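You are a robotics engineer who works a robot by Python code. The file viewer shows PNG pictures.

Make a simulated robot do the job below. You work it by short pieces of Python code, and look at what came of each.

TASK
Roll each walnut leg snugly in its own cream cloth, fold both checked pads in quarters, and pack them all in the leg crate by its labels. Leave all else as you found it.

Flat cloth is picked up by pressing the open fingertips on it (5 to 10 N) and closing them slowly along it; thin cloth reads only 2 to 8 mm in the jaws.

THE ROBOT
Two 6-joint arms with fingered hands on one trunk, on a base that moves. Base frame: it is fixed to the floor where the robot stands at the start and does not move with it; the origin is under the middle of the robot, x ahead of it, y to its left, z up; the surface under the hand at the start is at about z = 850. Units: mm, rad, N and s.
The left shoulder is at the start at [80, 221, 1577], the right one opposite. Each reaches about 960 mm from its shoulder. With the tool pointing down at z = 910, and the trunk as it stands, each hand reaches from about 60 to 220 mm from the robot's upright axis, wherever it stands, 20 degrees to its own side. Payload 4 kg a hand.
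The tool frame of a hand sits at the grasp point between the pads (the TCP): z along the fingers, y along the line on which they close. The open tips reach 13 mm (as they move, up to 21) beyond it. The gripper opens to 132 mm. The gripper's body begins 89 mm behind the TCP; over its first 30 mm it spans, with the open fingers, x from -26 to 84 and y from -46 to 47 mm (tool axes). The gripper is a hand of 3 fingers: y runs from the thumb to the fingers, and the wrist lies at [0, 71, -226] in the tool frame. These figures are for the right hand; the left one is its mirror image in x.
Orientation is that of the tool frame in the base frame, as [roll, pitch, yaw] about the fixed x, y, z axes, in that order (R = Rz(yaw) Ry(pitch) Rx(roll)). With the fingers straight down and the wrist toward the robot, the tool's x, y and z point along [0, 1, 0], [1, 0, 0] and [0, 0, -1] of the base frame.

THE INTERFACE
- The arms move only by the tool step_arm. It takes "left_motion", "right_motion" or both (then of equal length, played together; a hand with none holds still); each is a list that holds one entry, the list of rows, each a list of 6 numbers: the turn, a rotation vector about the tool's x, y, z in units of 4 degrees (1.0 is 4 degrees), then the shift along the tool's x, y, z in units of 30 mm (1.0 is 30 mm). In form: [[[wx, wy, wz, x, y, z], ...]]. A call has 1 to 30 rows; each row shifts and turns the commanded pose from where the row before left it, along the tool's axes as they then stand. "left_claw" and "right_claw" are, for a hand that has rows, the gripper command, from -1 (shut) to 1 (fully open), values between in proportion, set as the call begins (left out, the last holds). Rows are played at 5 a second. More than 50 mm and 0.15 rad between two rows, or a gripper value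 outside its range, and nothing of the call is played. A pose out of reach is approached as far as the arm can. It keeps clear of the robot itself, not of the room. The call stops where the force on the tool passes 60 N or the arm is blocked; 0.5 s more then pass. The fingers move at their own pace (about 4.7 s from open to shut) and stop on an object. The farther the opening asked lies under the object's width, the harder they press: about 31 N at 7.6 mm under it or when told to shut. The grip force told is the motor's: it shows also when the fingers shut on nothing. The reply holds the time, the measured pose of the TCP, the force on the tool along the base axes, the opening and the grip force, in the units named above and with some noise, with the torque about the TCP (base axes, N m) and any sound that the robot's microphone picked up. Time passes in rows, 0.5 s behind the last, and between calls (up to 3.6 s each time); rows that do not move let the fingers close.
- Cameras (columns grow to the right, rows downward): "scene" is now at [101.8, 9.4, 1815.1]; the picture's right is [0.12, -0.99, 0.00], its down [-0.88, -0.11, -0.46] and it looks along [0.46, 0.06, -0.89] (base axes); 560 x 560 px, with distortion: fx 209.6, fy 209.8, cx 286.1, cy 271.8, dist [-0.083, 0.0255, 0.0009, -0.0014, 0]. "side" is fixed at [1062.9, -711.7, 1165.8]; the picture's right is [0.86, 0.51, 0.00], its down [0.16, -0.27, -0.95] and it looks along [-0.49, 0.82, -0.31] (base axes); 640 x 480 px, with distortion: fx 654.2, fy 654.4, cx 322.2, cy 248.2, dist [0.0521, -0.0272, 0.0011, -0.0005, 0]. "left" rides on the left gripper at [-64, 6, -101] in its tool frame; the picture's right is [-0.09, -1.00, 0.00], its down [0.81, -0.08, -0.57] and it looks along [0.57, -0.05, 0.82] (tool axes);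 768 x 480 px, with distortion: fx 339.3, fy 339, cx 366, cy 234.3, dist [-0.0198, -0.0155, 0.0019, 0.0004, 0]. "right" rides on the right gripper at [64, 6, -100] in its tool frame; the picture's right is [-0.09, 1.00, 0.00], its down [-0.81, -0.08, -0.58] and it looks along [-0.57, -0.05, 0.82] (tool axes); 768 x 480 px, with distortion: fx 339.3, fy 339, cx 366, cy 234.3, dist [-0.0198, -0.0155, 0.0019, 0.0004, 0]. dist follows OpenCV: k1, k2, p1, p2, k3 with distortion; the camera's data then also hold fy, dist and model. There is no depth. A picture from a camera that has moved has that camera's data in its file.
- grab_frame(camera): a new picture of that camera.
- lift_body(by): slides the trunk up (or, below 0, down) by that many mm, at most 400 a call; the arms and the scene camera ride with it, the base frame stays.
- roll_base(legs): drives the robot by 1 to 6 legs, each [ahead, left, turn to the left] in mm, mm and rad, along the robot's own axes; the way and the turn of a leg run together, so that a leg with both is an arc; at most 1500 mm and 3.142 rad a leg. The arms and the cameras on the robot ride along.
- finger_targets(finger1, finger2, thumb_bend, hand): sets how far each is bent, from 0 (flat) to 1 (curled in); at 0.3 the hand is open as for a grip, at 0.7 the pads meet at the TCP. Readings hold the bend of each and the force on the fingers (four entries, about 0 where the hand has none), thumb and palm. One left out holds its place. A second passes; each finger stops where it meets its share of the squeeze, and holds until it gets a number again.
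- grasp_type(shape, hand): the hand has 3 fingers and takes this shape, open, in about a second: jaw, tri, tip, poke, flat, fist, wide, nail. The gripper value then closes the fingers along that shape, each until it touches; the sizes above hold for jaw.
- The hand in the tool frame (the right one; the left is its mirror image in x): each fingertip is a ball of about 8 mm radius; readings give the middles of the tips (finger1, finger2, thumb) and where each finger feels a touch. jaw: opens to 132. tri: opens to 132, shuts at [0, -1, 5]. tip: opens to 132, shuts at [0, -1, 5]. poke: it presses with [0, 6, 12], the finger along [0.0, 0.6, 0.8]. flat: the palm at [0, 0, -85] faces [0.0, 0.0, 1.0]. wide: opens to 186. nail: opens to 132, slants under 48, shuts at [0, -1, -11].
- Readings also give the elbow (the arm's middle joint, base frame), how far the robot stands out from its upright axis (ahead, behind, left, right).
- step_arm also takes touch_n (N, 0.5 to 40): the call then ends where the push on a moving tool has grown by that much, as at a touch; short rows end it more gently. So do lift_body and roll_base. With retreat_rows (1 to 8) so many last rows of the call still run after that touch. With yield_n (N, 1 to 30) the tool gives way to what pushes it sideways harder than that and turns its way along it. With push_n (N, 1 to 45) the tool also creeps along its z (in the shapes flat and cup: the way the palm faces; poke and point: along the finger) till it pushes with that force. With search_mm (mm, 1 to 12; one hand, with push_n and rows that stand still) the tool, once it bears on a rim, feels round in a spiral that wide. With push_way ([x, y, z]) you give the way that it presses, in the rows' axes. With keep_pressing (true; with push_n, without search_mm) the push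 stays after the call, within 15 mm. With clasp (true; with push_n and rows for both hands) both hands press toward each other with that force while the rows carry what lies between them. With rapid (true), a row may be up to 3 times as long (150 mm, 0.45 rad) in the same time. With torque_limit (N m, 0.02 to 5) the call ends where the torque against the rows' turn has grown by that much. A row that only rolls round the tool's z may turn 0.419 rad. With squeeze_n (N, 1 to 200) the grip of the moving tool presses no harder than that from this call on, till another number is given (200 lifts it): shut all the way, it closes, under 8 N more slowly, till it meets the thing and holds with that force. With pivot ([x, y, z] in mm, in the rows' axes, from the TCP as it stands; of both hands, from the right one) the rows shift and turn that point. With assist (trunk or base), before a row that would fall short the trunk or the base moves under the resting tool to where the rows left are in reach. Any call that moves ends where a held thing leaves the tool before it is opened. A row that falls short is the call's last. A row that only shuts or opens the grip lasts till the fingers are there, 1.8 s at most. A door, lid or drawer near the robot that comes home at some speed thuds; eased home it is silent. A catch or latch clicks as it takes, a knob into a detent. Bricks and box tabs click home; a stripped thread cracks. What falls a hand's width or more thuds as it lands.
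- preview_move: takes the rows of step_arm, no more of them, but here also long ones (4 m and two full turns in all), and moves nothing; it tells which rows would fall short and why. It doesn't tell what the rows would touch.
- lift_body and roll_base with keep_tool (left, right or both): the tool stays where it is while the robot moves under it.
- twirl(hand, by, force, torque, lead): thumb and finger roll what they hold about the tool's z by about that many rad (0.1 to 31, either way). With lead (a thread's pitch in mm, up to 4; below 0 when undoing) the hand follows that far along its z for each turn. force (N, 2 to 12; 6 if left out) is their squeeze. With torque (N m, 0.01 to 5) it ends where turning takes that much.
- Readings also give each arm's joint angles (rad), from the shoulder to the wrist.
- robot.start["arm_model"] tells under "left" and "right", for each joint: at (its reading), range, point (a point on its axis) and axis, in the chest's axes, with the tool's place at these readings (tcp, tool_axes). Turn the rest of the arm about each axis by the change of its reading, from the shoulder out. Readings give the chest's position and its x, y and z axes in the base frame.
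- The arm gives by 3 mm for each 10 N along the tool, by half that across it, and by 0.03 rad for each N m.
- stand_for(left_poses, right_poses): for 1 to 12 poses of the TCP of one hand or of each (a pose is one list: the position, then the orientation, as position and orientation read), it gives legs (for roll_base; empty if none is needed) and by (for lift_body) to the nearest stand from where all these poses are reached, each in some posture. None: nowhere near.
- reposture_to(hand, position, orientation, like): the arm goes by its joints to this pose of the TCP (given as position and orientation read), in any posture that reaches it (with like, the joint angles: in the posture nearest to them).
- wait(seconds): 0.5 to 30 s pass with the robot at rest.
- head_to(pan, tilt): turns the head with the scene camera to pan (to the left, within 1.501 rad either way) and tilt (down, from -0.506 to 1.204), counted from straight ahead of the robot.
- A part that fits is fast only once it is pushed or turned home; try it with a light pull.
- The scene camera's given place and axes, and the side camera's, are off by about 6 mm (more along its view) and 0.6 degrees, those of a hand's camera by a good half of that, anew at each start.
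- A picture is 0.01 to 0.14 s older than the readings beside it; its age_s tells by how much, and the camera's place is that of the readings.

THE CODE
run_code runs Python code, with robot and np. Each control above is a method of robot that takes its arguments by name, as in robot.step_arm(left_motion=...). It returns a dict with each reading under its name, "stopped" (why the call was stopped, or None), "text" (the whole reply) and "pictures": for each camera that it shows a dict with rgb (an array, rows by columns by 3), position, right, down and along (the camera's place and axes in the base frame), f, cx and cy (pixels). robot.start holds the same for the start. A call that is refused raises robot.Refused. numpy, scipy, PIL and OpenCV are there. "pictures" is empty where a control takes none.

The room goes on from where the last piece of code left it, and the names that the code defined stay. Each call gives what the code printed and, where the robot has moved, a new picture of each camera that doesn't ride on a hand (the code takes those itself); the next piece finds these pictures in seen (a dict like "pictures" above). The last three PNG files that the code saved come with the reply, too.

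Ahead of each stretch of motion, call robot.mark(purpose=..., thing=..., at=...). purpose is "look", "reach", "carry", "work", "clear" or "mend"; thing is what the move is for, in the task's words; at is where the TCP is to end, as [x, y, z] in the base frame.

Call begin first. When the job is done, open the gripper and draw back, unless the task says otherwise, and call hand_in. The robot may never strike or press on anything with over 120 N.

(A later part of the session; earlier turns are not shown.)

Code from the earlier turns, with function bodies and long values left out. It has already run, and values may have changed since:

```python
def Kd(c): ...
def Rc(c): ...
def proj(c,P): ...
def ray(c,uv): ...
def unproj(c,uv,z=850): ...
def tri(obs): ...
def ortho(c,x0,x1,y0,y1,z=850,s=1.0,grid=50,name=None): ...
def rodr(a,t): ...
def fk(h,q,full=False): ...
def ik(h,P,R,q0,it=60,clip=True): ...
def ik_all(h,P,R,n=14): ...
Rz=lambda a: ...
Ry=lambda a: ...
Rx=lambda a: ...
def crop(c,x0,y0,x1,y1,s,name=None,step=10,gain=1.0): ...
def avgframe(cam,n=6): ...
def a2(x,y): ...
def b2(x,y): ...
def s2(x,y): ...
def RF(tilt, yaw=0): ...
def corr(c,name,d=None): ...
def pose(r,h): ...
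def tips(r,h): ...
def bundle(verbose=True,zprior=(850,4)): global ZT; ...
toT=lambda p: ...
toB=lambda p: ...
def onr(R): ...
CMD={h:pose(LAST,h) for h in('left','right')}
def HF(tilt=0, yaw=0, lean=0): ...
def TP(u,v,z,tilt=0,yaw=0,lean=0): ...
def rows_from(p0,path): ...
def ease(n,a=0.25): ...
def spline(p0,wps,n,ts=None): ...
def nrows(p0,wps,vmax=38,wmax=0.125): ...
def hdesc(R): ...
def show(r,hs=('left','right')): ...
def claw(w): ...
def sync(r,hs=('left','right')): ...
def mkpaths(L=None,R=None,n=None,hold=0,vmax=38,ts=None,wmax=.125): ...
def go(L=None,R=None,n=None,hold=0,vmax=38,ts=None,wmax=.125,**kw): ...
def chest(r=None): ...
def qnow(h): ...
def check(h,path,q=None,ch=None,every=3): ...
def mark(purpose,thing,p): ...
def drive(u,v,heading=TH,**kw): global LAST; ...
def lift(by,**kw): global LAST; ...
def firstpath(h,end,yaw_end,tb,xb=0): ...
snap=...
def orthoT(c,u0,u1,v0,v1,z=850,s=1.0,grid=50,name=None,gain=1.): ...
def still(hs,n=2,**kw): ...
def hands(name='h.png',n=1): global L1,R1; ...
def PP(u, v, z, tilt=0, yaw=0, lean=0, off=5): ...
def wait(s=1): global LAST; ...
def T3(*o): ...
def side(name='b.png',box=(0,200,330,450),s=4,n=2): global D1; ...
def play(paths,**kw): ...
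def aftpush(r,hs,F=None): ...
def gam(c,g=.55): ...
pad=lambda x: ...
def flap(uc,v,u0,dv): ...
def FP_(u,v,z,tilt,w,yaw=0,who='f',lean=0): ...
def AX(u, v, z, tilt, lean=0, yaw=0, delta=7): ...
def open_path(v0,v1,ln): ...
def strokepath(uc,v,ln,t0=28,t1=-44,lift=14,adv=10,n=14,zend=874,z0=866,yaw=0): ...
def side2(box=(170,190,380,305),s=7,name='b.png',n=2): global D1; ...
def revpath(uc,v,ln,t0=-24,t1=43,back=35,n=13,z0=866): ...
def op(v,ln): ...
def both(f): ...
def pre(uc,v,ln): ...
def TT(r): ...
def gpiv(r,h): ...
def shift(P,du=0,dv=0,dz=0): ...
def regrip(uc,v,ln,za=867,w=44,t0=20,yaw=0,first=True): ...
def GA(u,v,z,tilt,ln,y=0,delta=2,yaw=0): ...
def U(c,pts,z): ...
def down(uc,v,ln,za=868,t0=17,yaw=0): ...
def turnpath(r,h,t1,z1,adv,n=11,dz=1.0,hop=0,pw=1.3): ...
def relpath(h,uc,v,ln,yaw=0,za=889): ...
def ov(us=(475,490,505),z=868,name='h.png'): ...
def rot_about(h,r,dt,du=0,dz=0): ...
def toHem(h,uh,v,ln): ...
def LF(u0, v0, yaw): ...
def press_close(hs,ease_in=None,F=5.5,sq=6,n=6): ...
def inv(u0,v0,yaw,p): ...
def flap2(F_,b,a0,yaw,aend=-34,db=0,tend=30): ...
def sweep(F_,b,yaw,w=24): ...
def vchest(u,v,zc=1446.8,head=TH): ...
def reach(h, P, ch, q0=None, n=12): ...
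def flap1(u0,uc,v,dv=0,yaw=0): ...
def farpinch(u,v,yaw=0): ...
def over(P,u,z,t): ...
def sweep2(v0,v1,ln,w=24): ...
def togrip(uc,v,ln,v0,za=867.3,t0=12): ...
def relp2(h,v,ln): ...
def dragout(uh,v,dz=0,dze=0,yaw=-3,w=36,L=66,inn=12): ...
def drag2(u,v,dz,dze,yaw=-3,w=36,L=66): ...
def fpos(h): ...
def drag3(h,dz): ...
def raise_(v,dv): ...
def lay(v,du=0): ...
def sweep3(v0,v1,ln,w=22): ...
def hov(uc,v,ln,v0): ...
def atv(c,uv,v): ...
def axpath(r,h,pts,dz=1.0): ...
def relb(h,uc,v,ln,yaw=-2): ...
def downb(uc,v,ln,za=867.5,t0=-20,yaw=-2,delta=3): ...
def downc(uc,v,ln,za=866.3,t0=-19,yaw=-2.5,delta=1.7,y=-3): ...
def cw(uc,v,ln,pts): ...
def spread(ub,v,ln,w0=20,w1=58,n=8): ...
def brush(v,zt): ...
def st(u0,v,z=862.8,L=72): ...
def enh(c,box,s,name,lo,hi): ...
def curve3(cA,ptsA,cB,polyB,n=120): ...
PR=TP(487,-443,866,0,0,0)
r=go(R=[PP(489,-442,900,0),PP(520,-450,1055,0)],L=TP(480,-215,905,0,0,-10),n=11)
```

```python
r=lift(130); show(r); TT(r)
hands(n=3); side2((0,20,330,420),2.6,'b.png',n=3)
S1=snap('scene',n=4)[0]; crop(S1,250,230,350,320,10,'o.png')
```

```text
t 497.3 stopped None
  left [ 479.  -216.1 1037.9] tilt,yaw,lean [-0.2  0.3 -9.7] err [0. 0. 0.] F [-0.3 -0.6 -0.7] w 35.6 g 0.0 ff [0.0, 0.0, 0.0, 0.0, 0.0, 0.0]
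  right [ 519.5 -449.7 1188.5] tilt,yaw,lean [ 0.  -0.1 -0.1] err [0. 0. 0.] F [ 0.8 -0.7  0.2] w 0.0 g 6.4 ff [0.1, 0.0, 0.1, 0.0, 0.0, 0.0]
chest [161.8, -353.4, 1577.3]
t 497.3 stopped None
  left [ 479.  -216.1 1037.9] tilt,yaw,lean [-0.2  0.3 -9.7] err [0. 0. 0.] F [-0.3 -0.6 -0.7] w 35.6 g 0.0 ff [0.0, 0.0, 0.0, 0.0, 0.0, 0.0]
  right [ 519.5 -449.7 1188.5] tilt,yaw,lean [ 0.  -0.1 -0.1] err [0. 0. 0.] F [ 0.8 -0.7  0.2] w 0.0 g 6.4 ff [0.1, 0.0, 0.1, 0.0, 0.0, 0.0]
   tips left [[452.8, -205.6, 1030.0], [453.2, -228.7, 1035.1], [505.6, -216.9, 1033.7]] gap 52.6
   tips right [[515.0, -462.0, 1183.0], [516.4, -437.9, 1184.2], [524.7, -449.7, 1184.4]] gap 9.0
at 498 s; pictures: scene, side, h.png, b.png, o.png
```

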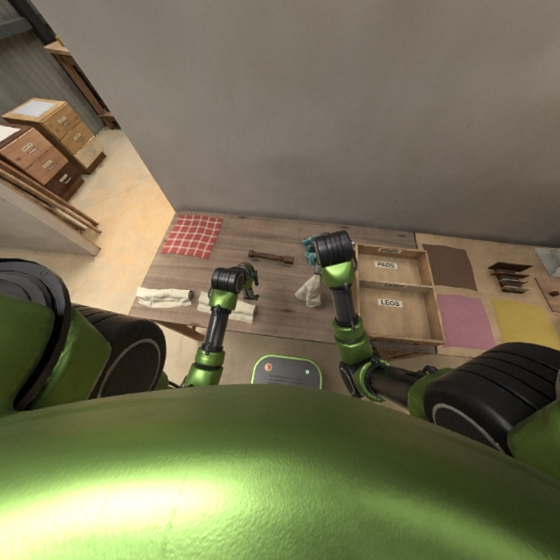

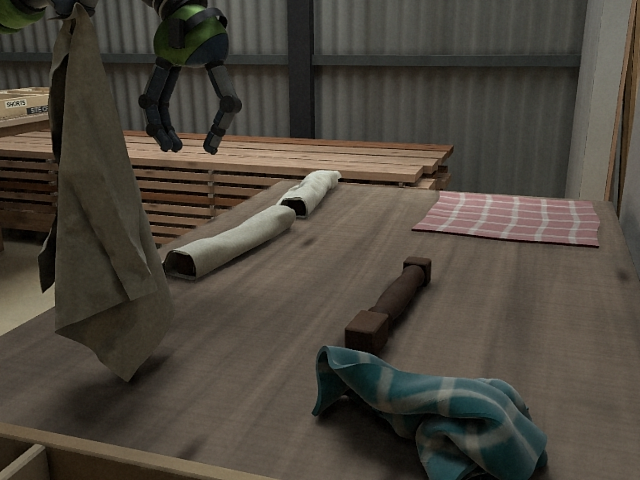

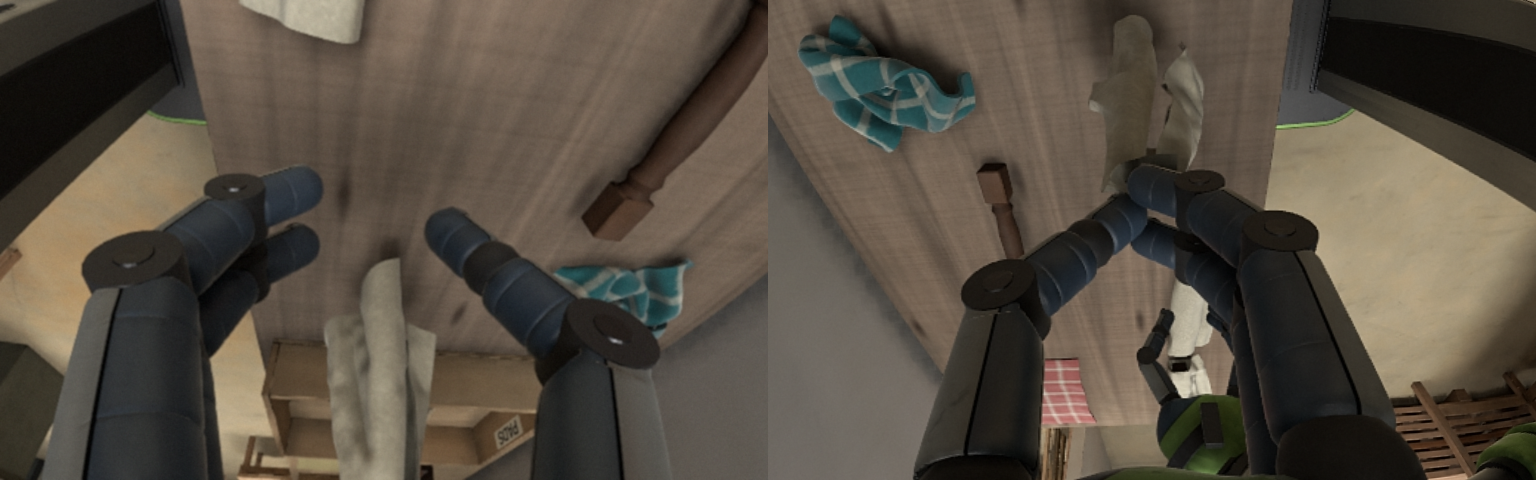

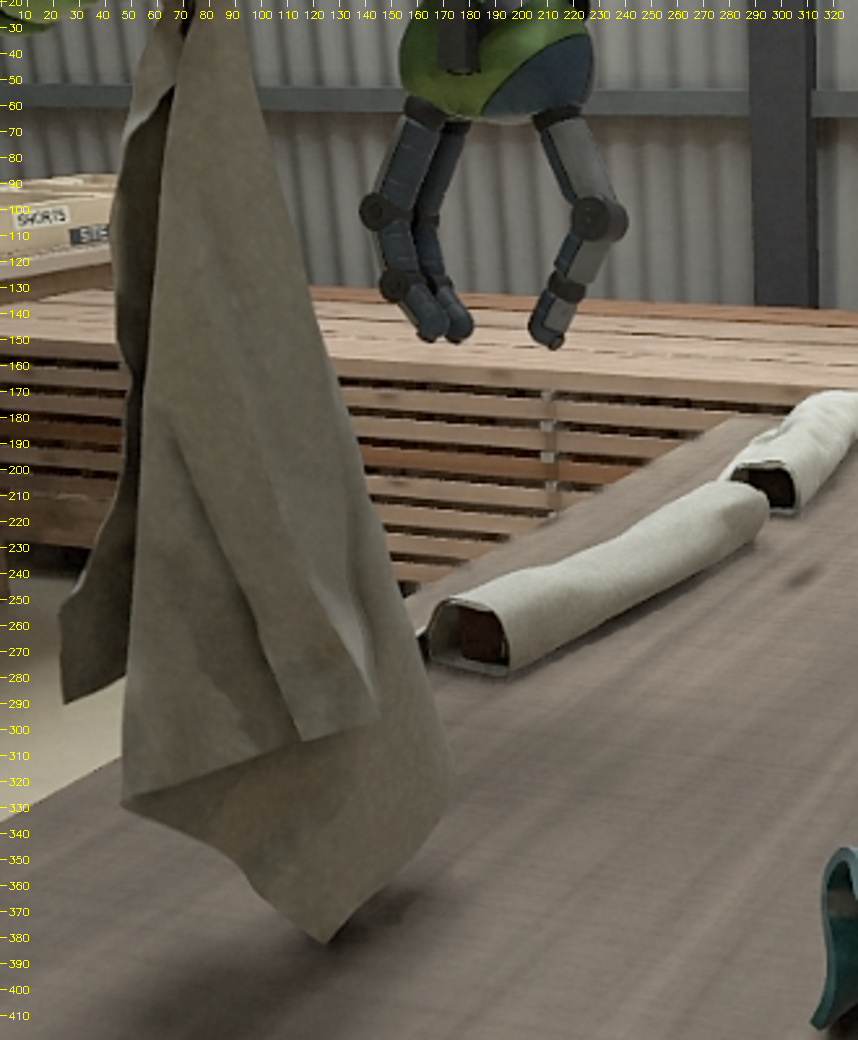

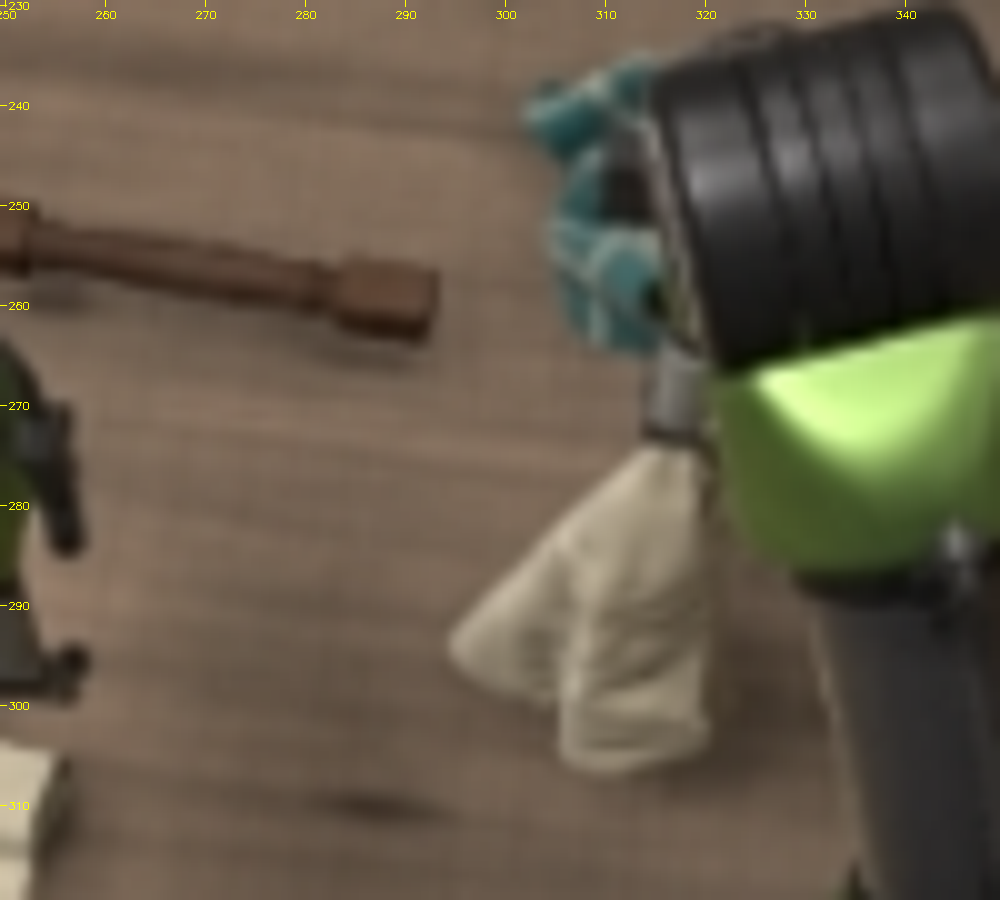

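```python
L1,R1=snap('left','right',n=6); D1=snap('side',n=6)[0]
crop(gam(L1,.7),310,240,460,480,4.5,'a.png'); crop(gam(R1,.6),305,0,455,205,5,'c.png'); crop(gam(D1,.55),20,200,190,390,6,'b.png')
```

```text
at 502 s; pictures: a.png, c.png, b.png
```

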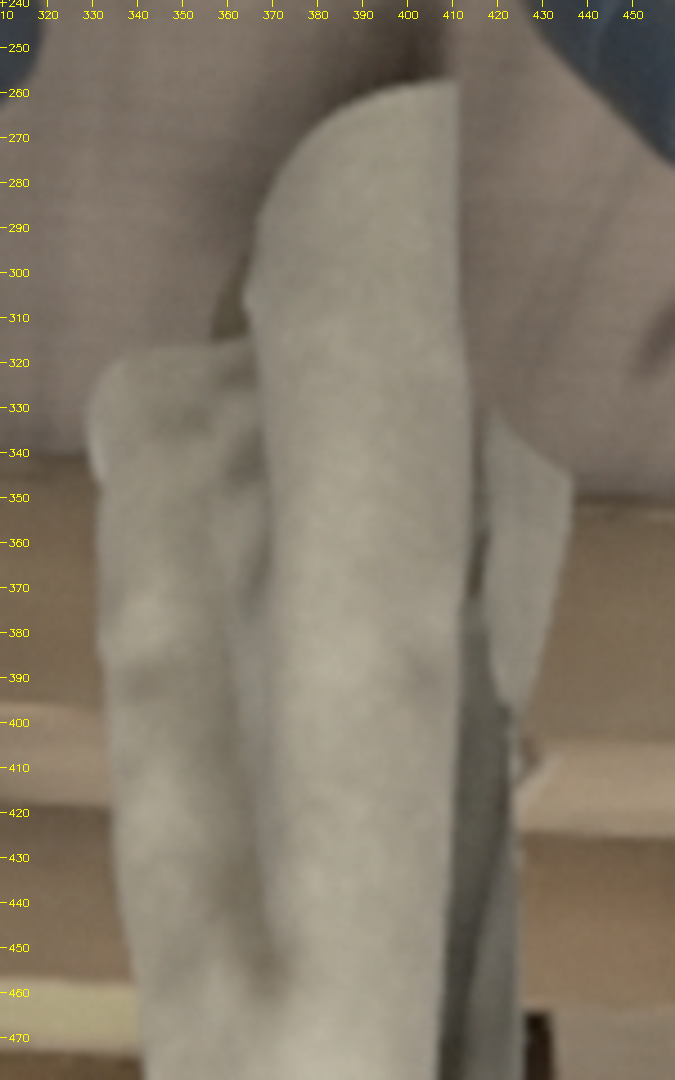

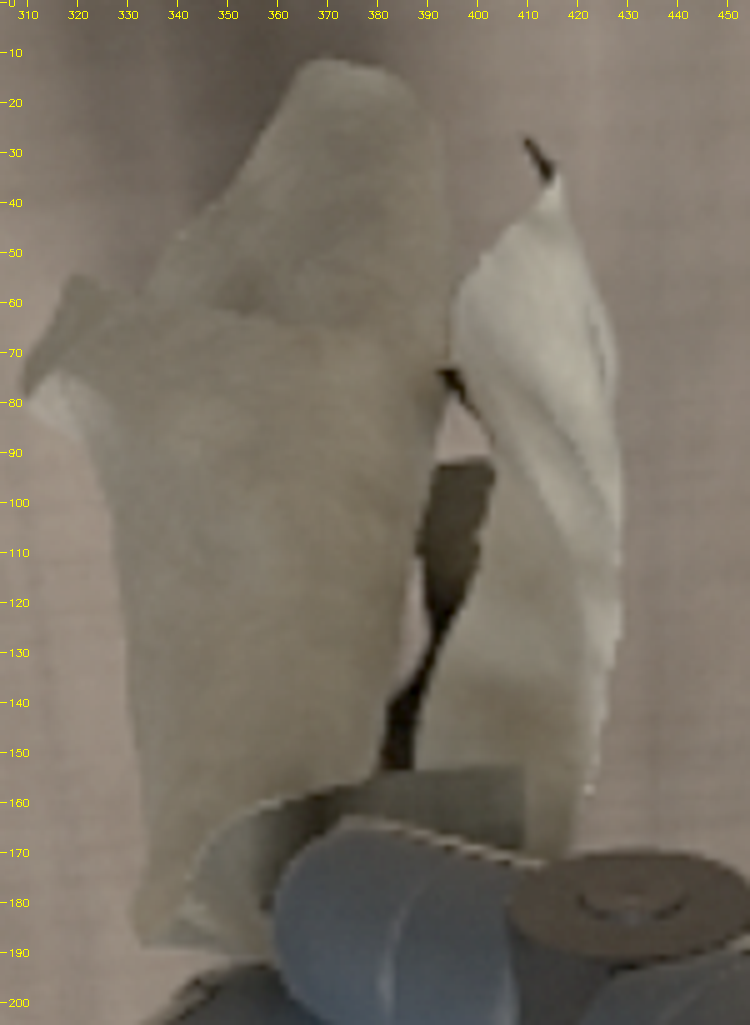

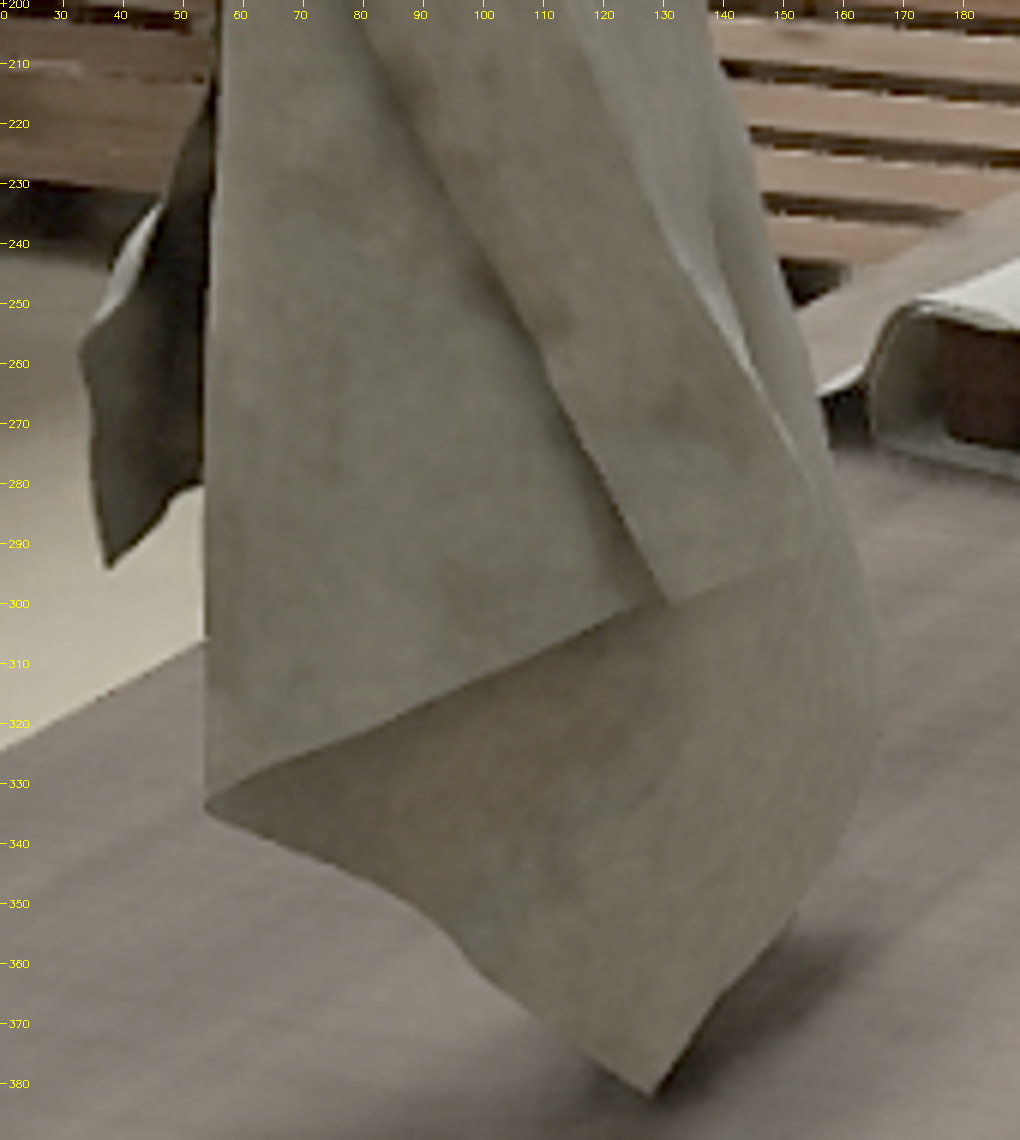

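```python
print('K2',T3((R1,(310,78)),(D1,(156,291))),T3((L1,(437,347)),(D1,(156,291))),T3((L1,(419,331)),(D1,(156,291))))
print('K2b',T3((R1,(320,55)),(D1,(131,300))),T3((L1,(437,347)),(D1,(131,300))))
print('K1',T3((R1,(410,27)),(D1,(38,294))),T3((R1,(416,35)),(D1,(33,257))))
print('lfold',T3((L1,(411,257)),(D1,(166,318))),'rfold',T3((R1,(390,72)),(D1,(54,334))),T3((R1,(385,17)),(D1,(54,334))))
print('bottom',atv(D1,(128,382),-450),U(D1,[(128,382)],852),T3((R1,(366,11)),(D1,(128,382))))
print('near fold',T3((L1,(330,325)),(S1,(306,305))))
```

```text
K2 (array([ 574.9, -461.7,  948.8]), array([0.6, 0.6])) (array([ 576.3, -463. ,  949. ]), array([1., 1.])) (array([ 557.8, -443.3,  940.5]), array([3.7, 3.7]))
K2b (array([ 562.2, -480.3,  946.4]), array([0.9, 0.9])) (array([ 572.9, -480.4,  944.9]), array([10.2, 10.2]))
K1 (array([ 479.1, -494.9,  947.9]), array([0.2, 0.2])) (array([ 477.2, -491.3,  980.5]), array([0.8, 0.8]))
lfold (array([ 538.9, -392.5,  888.1]), array([1.4, 1.4])) rfold (array([ 484.6, -463.7,  901.6]), array([17.5, 17.5])) (array([ 498.9, -503.9,  916.8]), array([1., 1.]))
bottom [ 526.6 -450.   845. ] [[534.3, -460.4, 852.0]] (array([ 534.4, -495.9,  866.8]), array([21.1, 21.1]))
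near fold (array([ 464.1, -427.6,  952.3]), array([0.9, 0.9]))
at 502 s; pictures: none, as the robot has not moved
```

```python
W1=[PP(560,-385,1203,0,-14),PP(585,-330,1200,0,-28)]
W2=[PP(560,-365,1135,0,-34),PP(490,-455,1025,0,-36),PP(405,-560,935,0,-36)]
Pa=mkpaths(R=W1,L=TP(470,-195,1040,0,15,-5),n=11)
q=check('right',Pa['right'],every=5); Pb=spline(W1[-1],W2,19); check('right',Pb,q=q,every=4); check('left',Pa['left'],every=5)
```

```text
right 0 [-0.49  0.07  2.27 -0.32 -1.7  -2.78]  dq 0.03
right 5 [-0.61  0.27  2.06 -0.52 -1.79 -2.55]  dq 0.05
right 10 [-0.7   0.41  1.82 -0.67 -1.86 -2.28]  dq 0.02
right 0 [-0.69  0.4   1.82 -0.67 -1.85 -2.27]  dq 0.01
right 4 [-0.67  0.24  1.86 -0.68 -1.79 -2.14]  dq 0.05
right 8 [-0.63  0.    1.93 -0.66 -1.65 -2.05]  dq 0.06
right 12 [-0.56 -0.23  1.97 -0.64 -1.46 -1.98]  dq 0.06
right 16 [-0.44 -0.42  1.97 -0.64 -1.24 -1.96]  dq 0.04
right 18 [-0.41 -0.45  1.96 -0.64 -1.19 -1.96]  dq 0.02
left 0 [-0.07 -0.34  2.16  0.08 -1.12 -3.  ]  dq 0.01
left 5 [-0.11 -0.35  2.18 -0.08 -1.13 -2.83]  dq 0.04
left 10 [-0.14 -0.36  2.19 -0.21 -1.16 -2.69]  dq 0.01
at 502 s; pictures: none, as the robot has not moved
```

```python
mark('work','third cream cloth',W2[-1])
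r=play(Pa); 
if not r['stopped']: r=play({'right':Pb+[Pb[-1]]})
show(r); TT(r)
hands(n=3); side2((0,220,300,440),4.5,'b.png',n=3)
S1=snap('scene',n=4)[0]; orthoT(S1,330,760,-660,-200,855,2.3,50,'o.png',1.0)
```

```text
t 504.9 stopped None
  left [ 470.2 -194.8 1040.3] tilt,yaw,lean [ 0.1 15.1 -5.2] err [0.2 0.2 0.3] F [ 0.6 -0.3 -0.8] w 35.6 g 0.1 ff [0.0, 0.0, 0.0, 0.0, 0.0, 0.1]
  right [ 585.  -329.9 1206.6] tilt,yaw,lean [  0.3 -28.    0.1] err [0.  0.1 1.6] F [-0.1 -0.8  0. ] w 0.0 g 6.0 ff [0.0, 0.1, 0.0, 0.0, 0.1, 0.0]
   ["left joints allow a turn about the tool's z of: [0.175, -1.222]", "right joints allow a turn about the tool's z of: [0.175, -0.873]"]
t 510.0 stopped None
  right [ 404.4 -561.1  941.5] tilt,yaw,lean [ -0.1 -36.   -0.2] err [-0.6 -1.1  1.5] F [ 0.1 -0.8  0.5] w 0.0 g 6.3 ff [0.0, 0.0, 0.1, 0.1, 0.1, 0.0]
   ["right joints allow a turn about the tool's z of: [1.222, -0.698]"]
t 510.0 stopped None
  left [ 469.8 -195.6 1040.6] tilt,yaw,lean [ 0.1 15.1 -5.1] err [-0.2 -0.6  0.6] F [ 0.5 -0.6 -0.7] w 35.6 g 0.2 ff [0.0, 0.0, 0.0, 0.0, 0.0, 0.0]
  right [ 404.4 -561.1  941.5] tilt,yaw,lean [ -0.1 -36.   -0.2] err [-0.6 -1.1  1.5] F [ 0.1 -0.8  0.5] w 0.0 g 6.3 ff [0.0, 0.0, 0.1, 0.1, 0.1, 0.0]
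   ["right joints allow a turn about the tool's z of: [1.222, -0.698]"]
   tips left [[441.7, -191.6, 1033.4], [448.0, -214.1, 1036.7], [495.6, -189.3, 1036.5]] gap 52.6
   tips right [[393.5, -568.4, 936.0], [408.8, -549.8, 937.2], [408.6, -564.2, 937.4]] gap 9.0
at 510 s; pictures: scene, side, h.png, b.png, o.png
```

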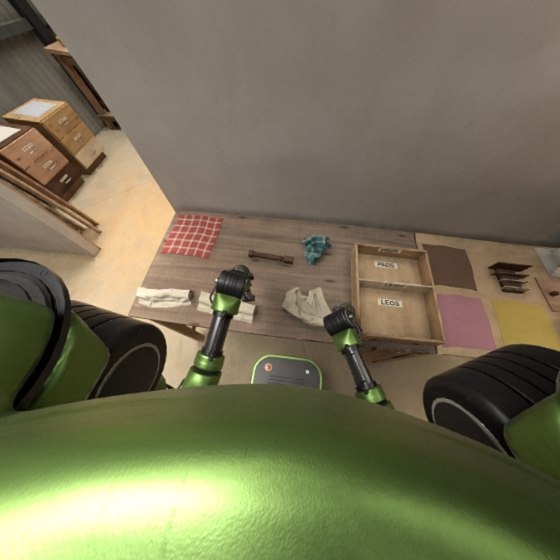

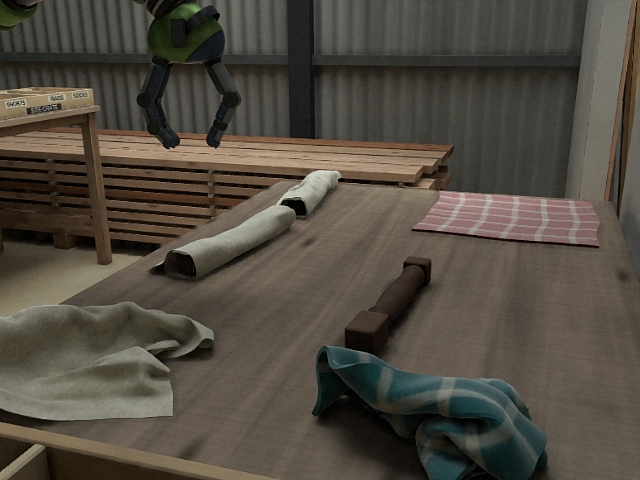

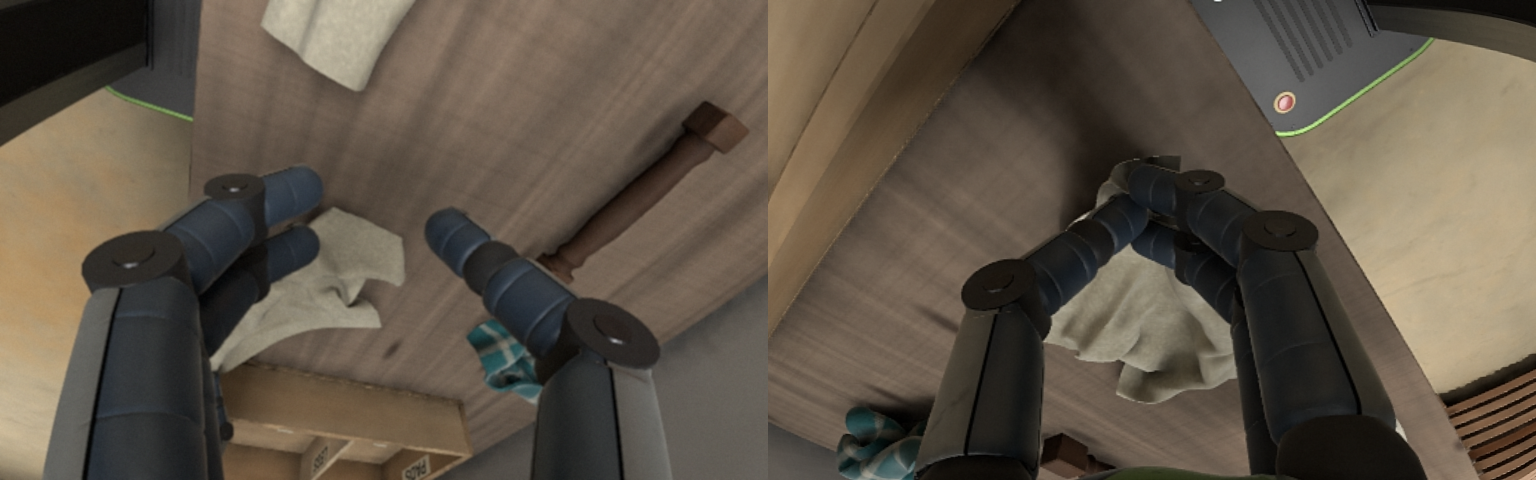

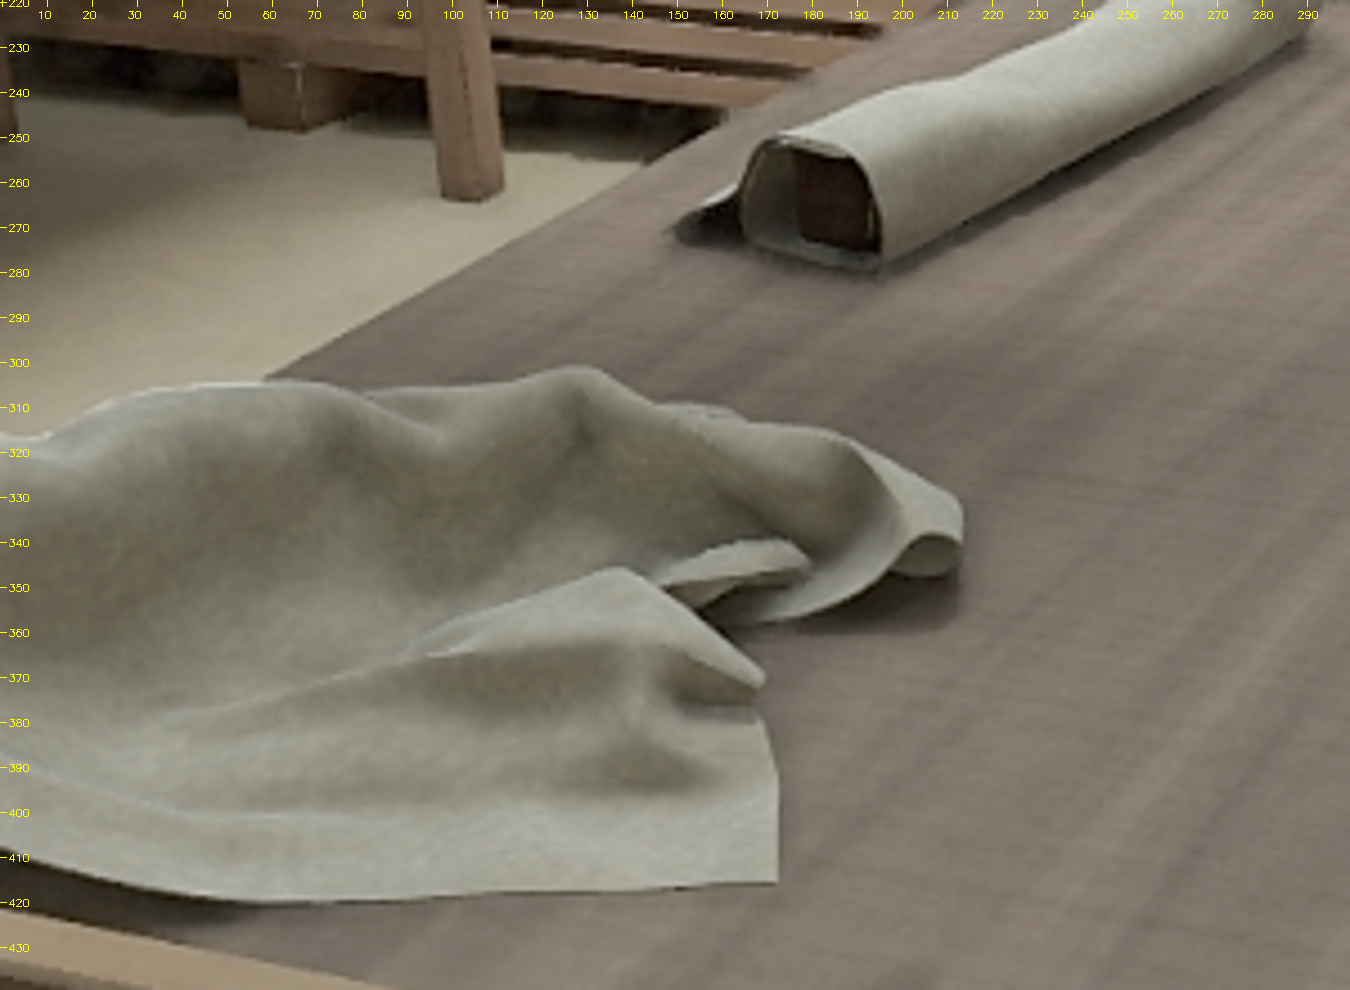

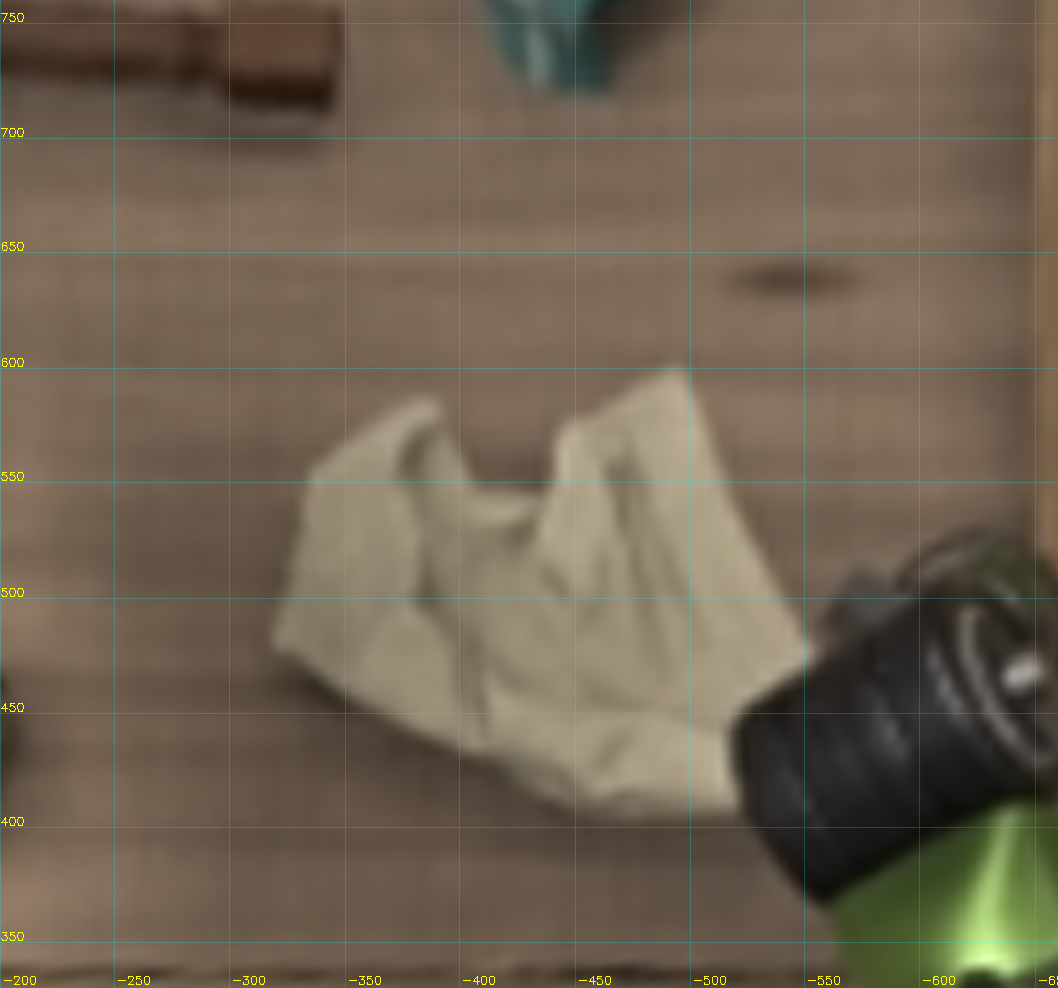

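```python
print(T3((L1,(381,327)),(D1,(172,415.5))),U(D1,[(172,415.5),(172,390),(168,378),(100,418.5),(55,419.5)],852))
PL=TP(560,-488,866,0,14,0)
Lw=[TP(520,-330,985,0,14,-3),TP(556,-470,915,0,14,0),shift(PL,0,0,14),PL]
check('left',mkpaths(L=Lw,n=14)['left'],every=4)
mark('reach','third cream cloth',PL)
r=go(L=Lw,n=15,hold=1,lw=30); show(r); TT(r)
hands(n=2); side2((40,300,240,440),6,'b.png',n=3)
```

```text
(array([ 603.1, -497.1,  851. ]), array([0.8, 0.8])) [[603.1, -498.7, 852.0], [581.4, -461.6, 852.0], [566.4, -443.3, 852.0], [546.9, -519.9, 852.0], [511.3, -531.8, 852.0]]
left 0 [-0.16 -0.35  2.17 -0.23 -1.16 -2.66]  dq 0.03
left 4 [-0.46 -0.17  1.92 -0.43 -1.19 -2.36]  dq 0.09
left 8 [-0.7   0.1   1.48 -0.59 -1.18 -2.07]  dq 0.13
left 12 [-0.8   0.36  0.91 -0.72 -1.   -1.78]  dq 0.10
left 13 [-0.8   0.37  0.86 -0.73 -0.97 -1.75]  dq 0.05
t 514.5 stopped None
  left [ 560.9 -488.1  866.6] tilt,yaw,lean [ 0.2 14.1 -0.1] err [ 0.9 -0.1  0.6] F [ 0.  -0.4 -0.2] w 29.6 g 0.0 ff [0.0, 0.1, 0.0, 0.1, 0.0, 0.1]
   ["left joints allow a turn about the tool's z of: [0.873, -0.698]"]
t 514.5 stopped None
  left [ 560.9 -488.1  866.6] tilt,yaw,lean [ 0.2 14.1 -0.1] err [ 0.9 -0.1  0.6] F [ 0.  -0.4 -0.2] w 29.6 g 0.0 ff [0.0, 0.1, 0.0, 0.1, 0.0, 0.1]
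  right [ 405.  -561.8  941.2] tilt,yaw,lean [ -0.1 -36.   -0.2] err [-0.  -1.8  1.2] F [ 0.3 -1.2  0.4] w 0.0 g 5.9 ff [0.0, 0.1, 0.0, 0.0, 0.0, 0.0]
   ["left joints allow a turn about the tool's z of: [0.873, -0.698]"]
   tips left [[536.0, -482.7, 861.9], [541.9, -504.9, 861.4], [583.9, -482.9, 861.9]] gap 46.2
   tips right [[394.1, -569.1, 935.7], [409.4, -550.4, 936.9], [409.2, -564.8, 937.1]] gap 9.0
at 514 s; pictures: scene, side, h.png, b.png
```

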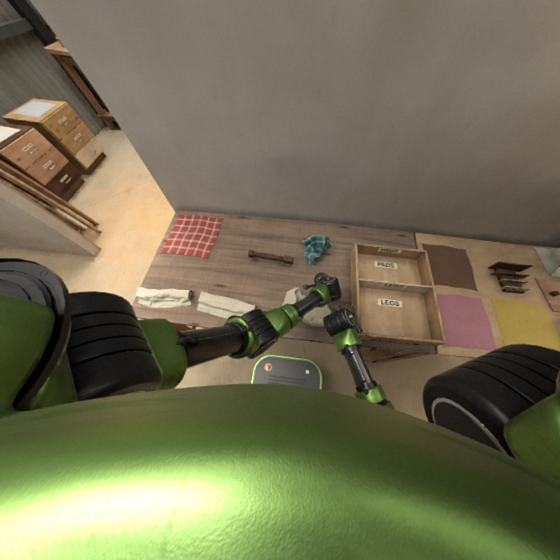

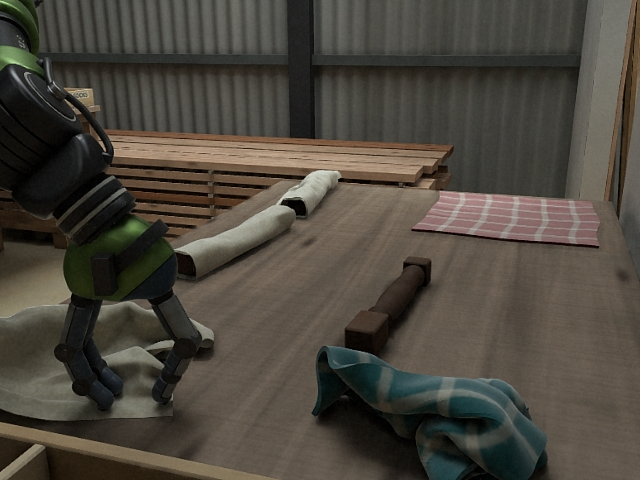

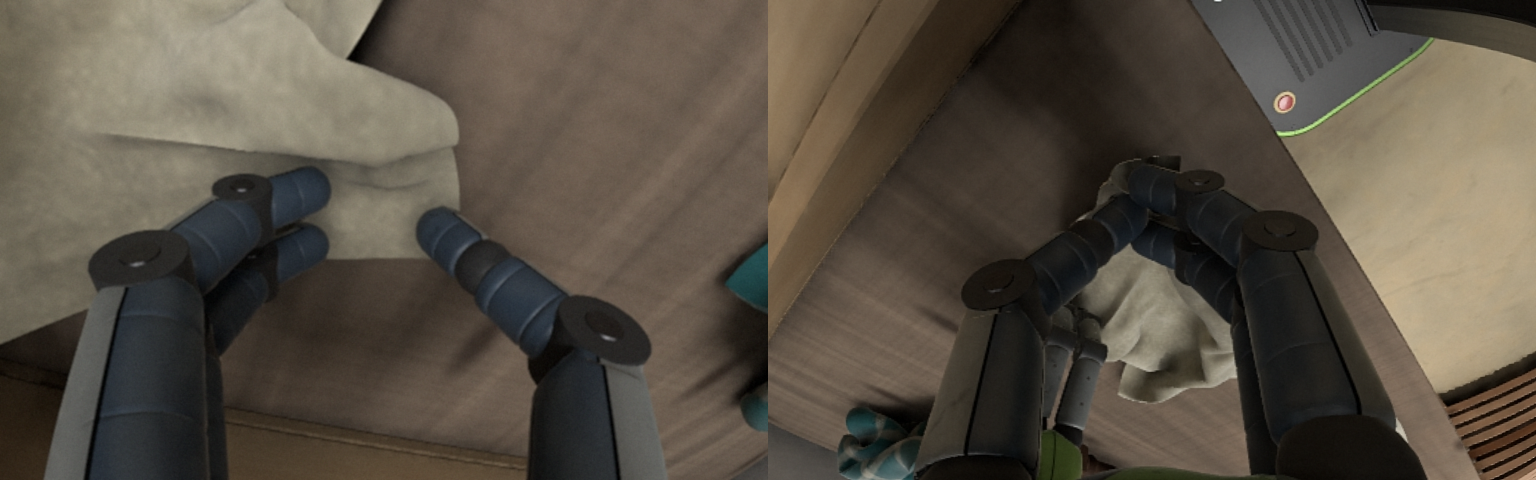

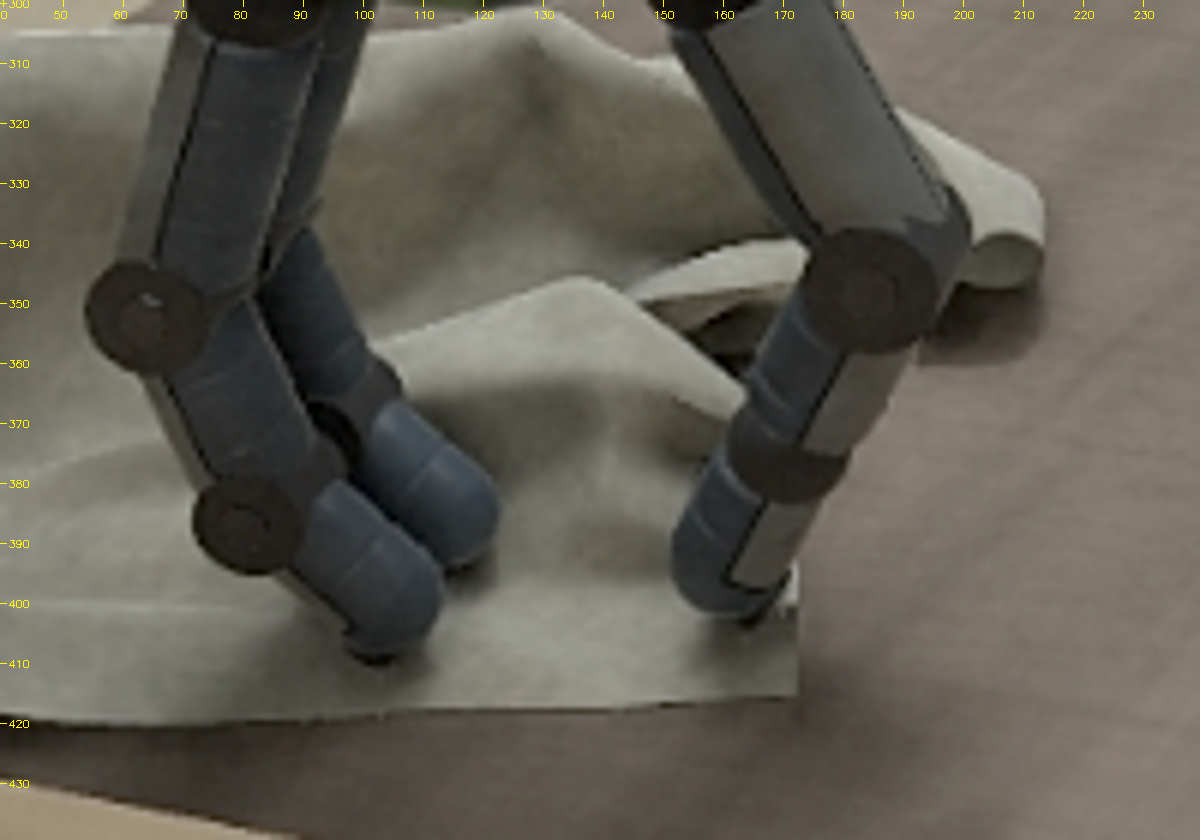

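```python
mark('work','third cream cloth',CMD['left'])
RR=PP(428,-548,925,0,-24)
r=play({'left':[CMD['left']]*4,'right':spline(CMD['right'],[RR],4)})
r=press_close(('left',)); show(r)
Lu=[PP(575,-482,930,0,12),PP(600,-400,1060,0,6),PP(612,-265,1135,0,4)]
Ru=[PP(425,-515,965,0,-14),PP(432,-410,1070,0,-4),PP(440,-265,1135,0,0)]
Ld=[PP(612,-330,1050,0,4),PP(612,-450,925,0,3),PP(612,-540,868,0,2)]
Rd=[PP(438,-330,1050,0,0),PP(437,-450,925,0,0),PP(436,-540,868,0,0)]
for h,a,b in(('left',Lu,Ld),('right',Ru,Rd)):
    q=check(h,spline(CMD[h],a,15),every=5); check(h,spline(a[-1],b,15),q=q,every=5)
side2((40,300,240,440),6,'b.png',n=2)
```

```text
t 515.8 stopped None
  left [ 561.  -487.9  866.7] tilt,yaw,lean [ 0.2 14.1 -0.1] err [1.  0.1 0.7] F [-0.  -0.5 -0.2] w 29.6 g 0.0 ff [0.1, 0.0, 0.0, 0.1, 0.0, 0.0]
  right [ 428.7 -549.5  931.2] tilt,yaw,lean [  0.2 -23.9   0.1] err [ 0.7 -1.5  1.2] F [-0.2 -0.7  0.5] w 0.0 g 6.3 ff [0.0, 0.0, 0.0, 0.0, 0.0, 0.0]
   ["left joints allow a turn about the tool's z of: [0.873, -0.698]", "right joints allow a turn about the tool's z of: [0.175, -0.524]"]
t 516.8 stopped None
  left [ 561.1 -488.   864.8] tilt,yaw,lean [ 0.2 14.1 -0.2] err [ 1.1  0.  -1.2] F [-0.7  0.5  7.1] w 30.2 g 0.1 ff [0.1, 0.1, 0.0, 0.0, 0.0, 0.0]
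   ['left_mean force: [-0.33, -0.16, 4.08]', 'right_mean force: [0.1, -0.48, 0.74]', "left joints allow a turn about the tool's z of: [0.873, -0.698]"]
t 520.0 stopped None
  left [ 562.1 -488.3  865.8] tilt,yaw,lean [ 0.3 14.1 -0.2] err [ 1.  -0.3  2.6] F [ 0.7 -0.8  5. ] w 0.0 g 6.1 ff [0.0, 0.0, 0.0, 0.0, 0.0, 0.1]
   ['left_mean force: [0.67, -0.5, 5.02]', 'right_mean force: [0.2, -0.61, 0.71]', "left joints allow a turn about the tool's z of: [0.873, -0.698]"]
   tips left [[553.9, -478.1, 860.0], [559.6, -501.9, 859.8], [567.6, -486.2, 860.4]] gap 11.4
   tips right [[419.4, -558.8, 926.2], [430.5, -537.3, 927.4], [433.3, -551.5, 927.6]] gap 9.0
t 520.0 stopped None
  left [ 562.1 -488.3  865.8] tilt,yaw,lean [ 0.3 14.1 -0.2] err [-0.   0.   1.6] F [ 0.7 -0.8  5. ] w 0.0 g 6.1 ff [0.0, 0.0, 0.0, 0.0, 0.0, 0.1]
  right [ 428.5 -549.4  931.7] tilt,yaw,lean [  0.1 -24.    0.1] err [ 0.5 -1.4  1.7] F [ 0.1 -0.6  0.6] w 0.0 g 6.4 ff [0.1, 0.0, 0.0, 0.1, 0.0, 0.0]
   ['left_mean force: [0.67, -0.5, 5.02]', 'right_mean force: [0.2, -0.61, 0.71]', "left joints allow a turn about the tool's z of: [0.873, -0.698]"]
left 0 [-0.79  0.37  0.88 -0.72 -0.98 -1.78]  dq 0.03
left 5 [-0.7   0.24  1.45 -0.54 -1.24 -2.22]  dq 0.12
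left 10 [-0.45  0.17  1.86 -0.34 -1.42 -2.65]  dq 0.08
left 14 [-0.27  0.15  1.99 -0.22 -1.48 -2.85]  dq 0.02
left 0 [-0.28  0.14  1.98 -0.22 -1.46 -2.84]  dq 0.02
left 5 [-0.47  0.14  1.65 -0.36 -1.19 -2.57]  dq 0.09
left 10 [-0.68  0.35  1.04 -0.57 -0.92 -2.17]  dq 0.15
left 14 [-0.78  0.74  0.21 -0.9  -0.64 -1.67] BAD 0.007 dq 0.21
right 0 [-0.4  -0.41  1.92 -0.55 -1.06 -2.19]  dq 0.02
right 5 [-0.65 -0.33  2.15 -0.49 -1.33 -2.35]  dq 0.08
right 10 [-0.91 -0.03  2.13 -0.54 -1.63 -2.37]  dq 0.07
right 14 [-1.01  0.15  1.99 -0.58 -1.7  -2.34]  dq 0.02
right 0 [-1.    0.13  2.   -0.57 -1.68 -2.34]  dq 0.02
right 5 [-0.87 -0.14  1.96 -0.52 -1.36 -2.29]  dq 0.08
right 10 [-0.57 -0.33  1.81 -0.45 -0.91 -2.4 ]  dq 0.09
right 14 [-0.3  -0.38  1.72 -0.3  -0.68 -2.68]  dq 0.04
at 520 s; pictures: scene, side, b.png
```

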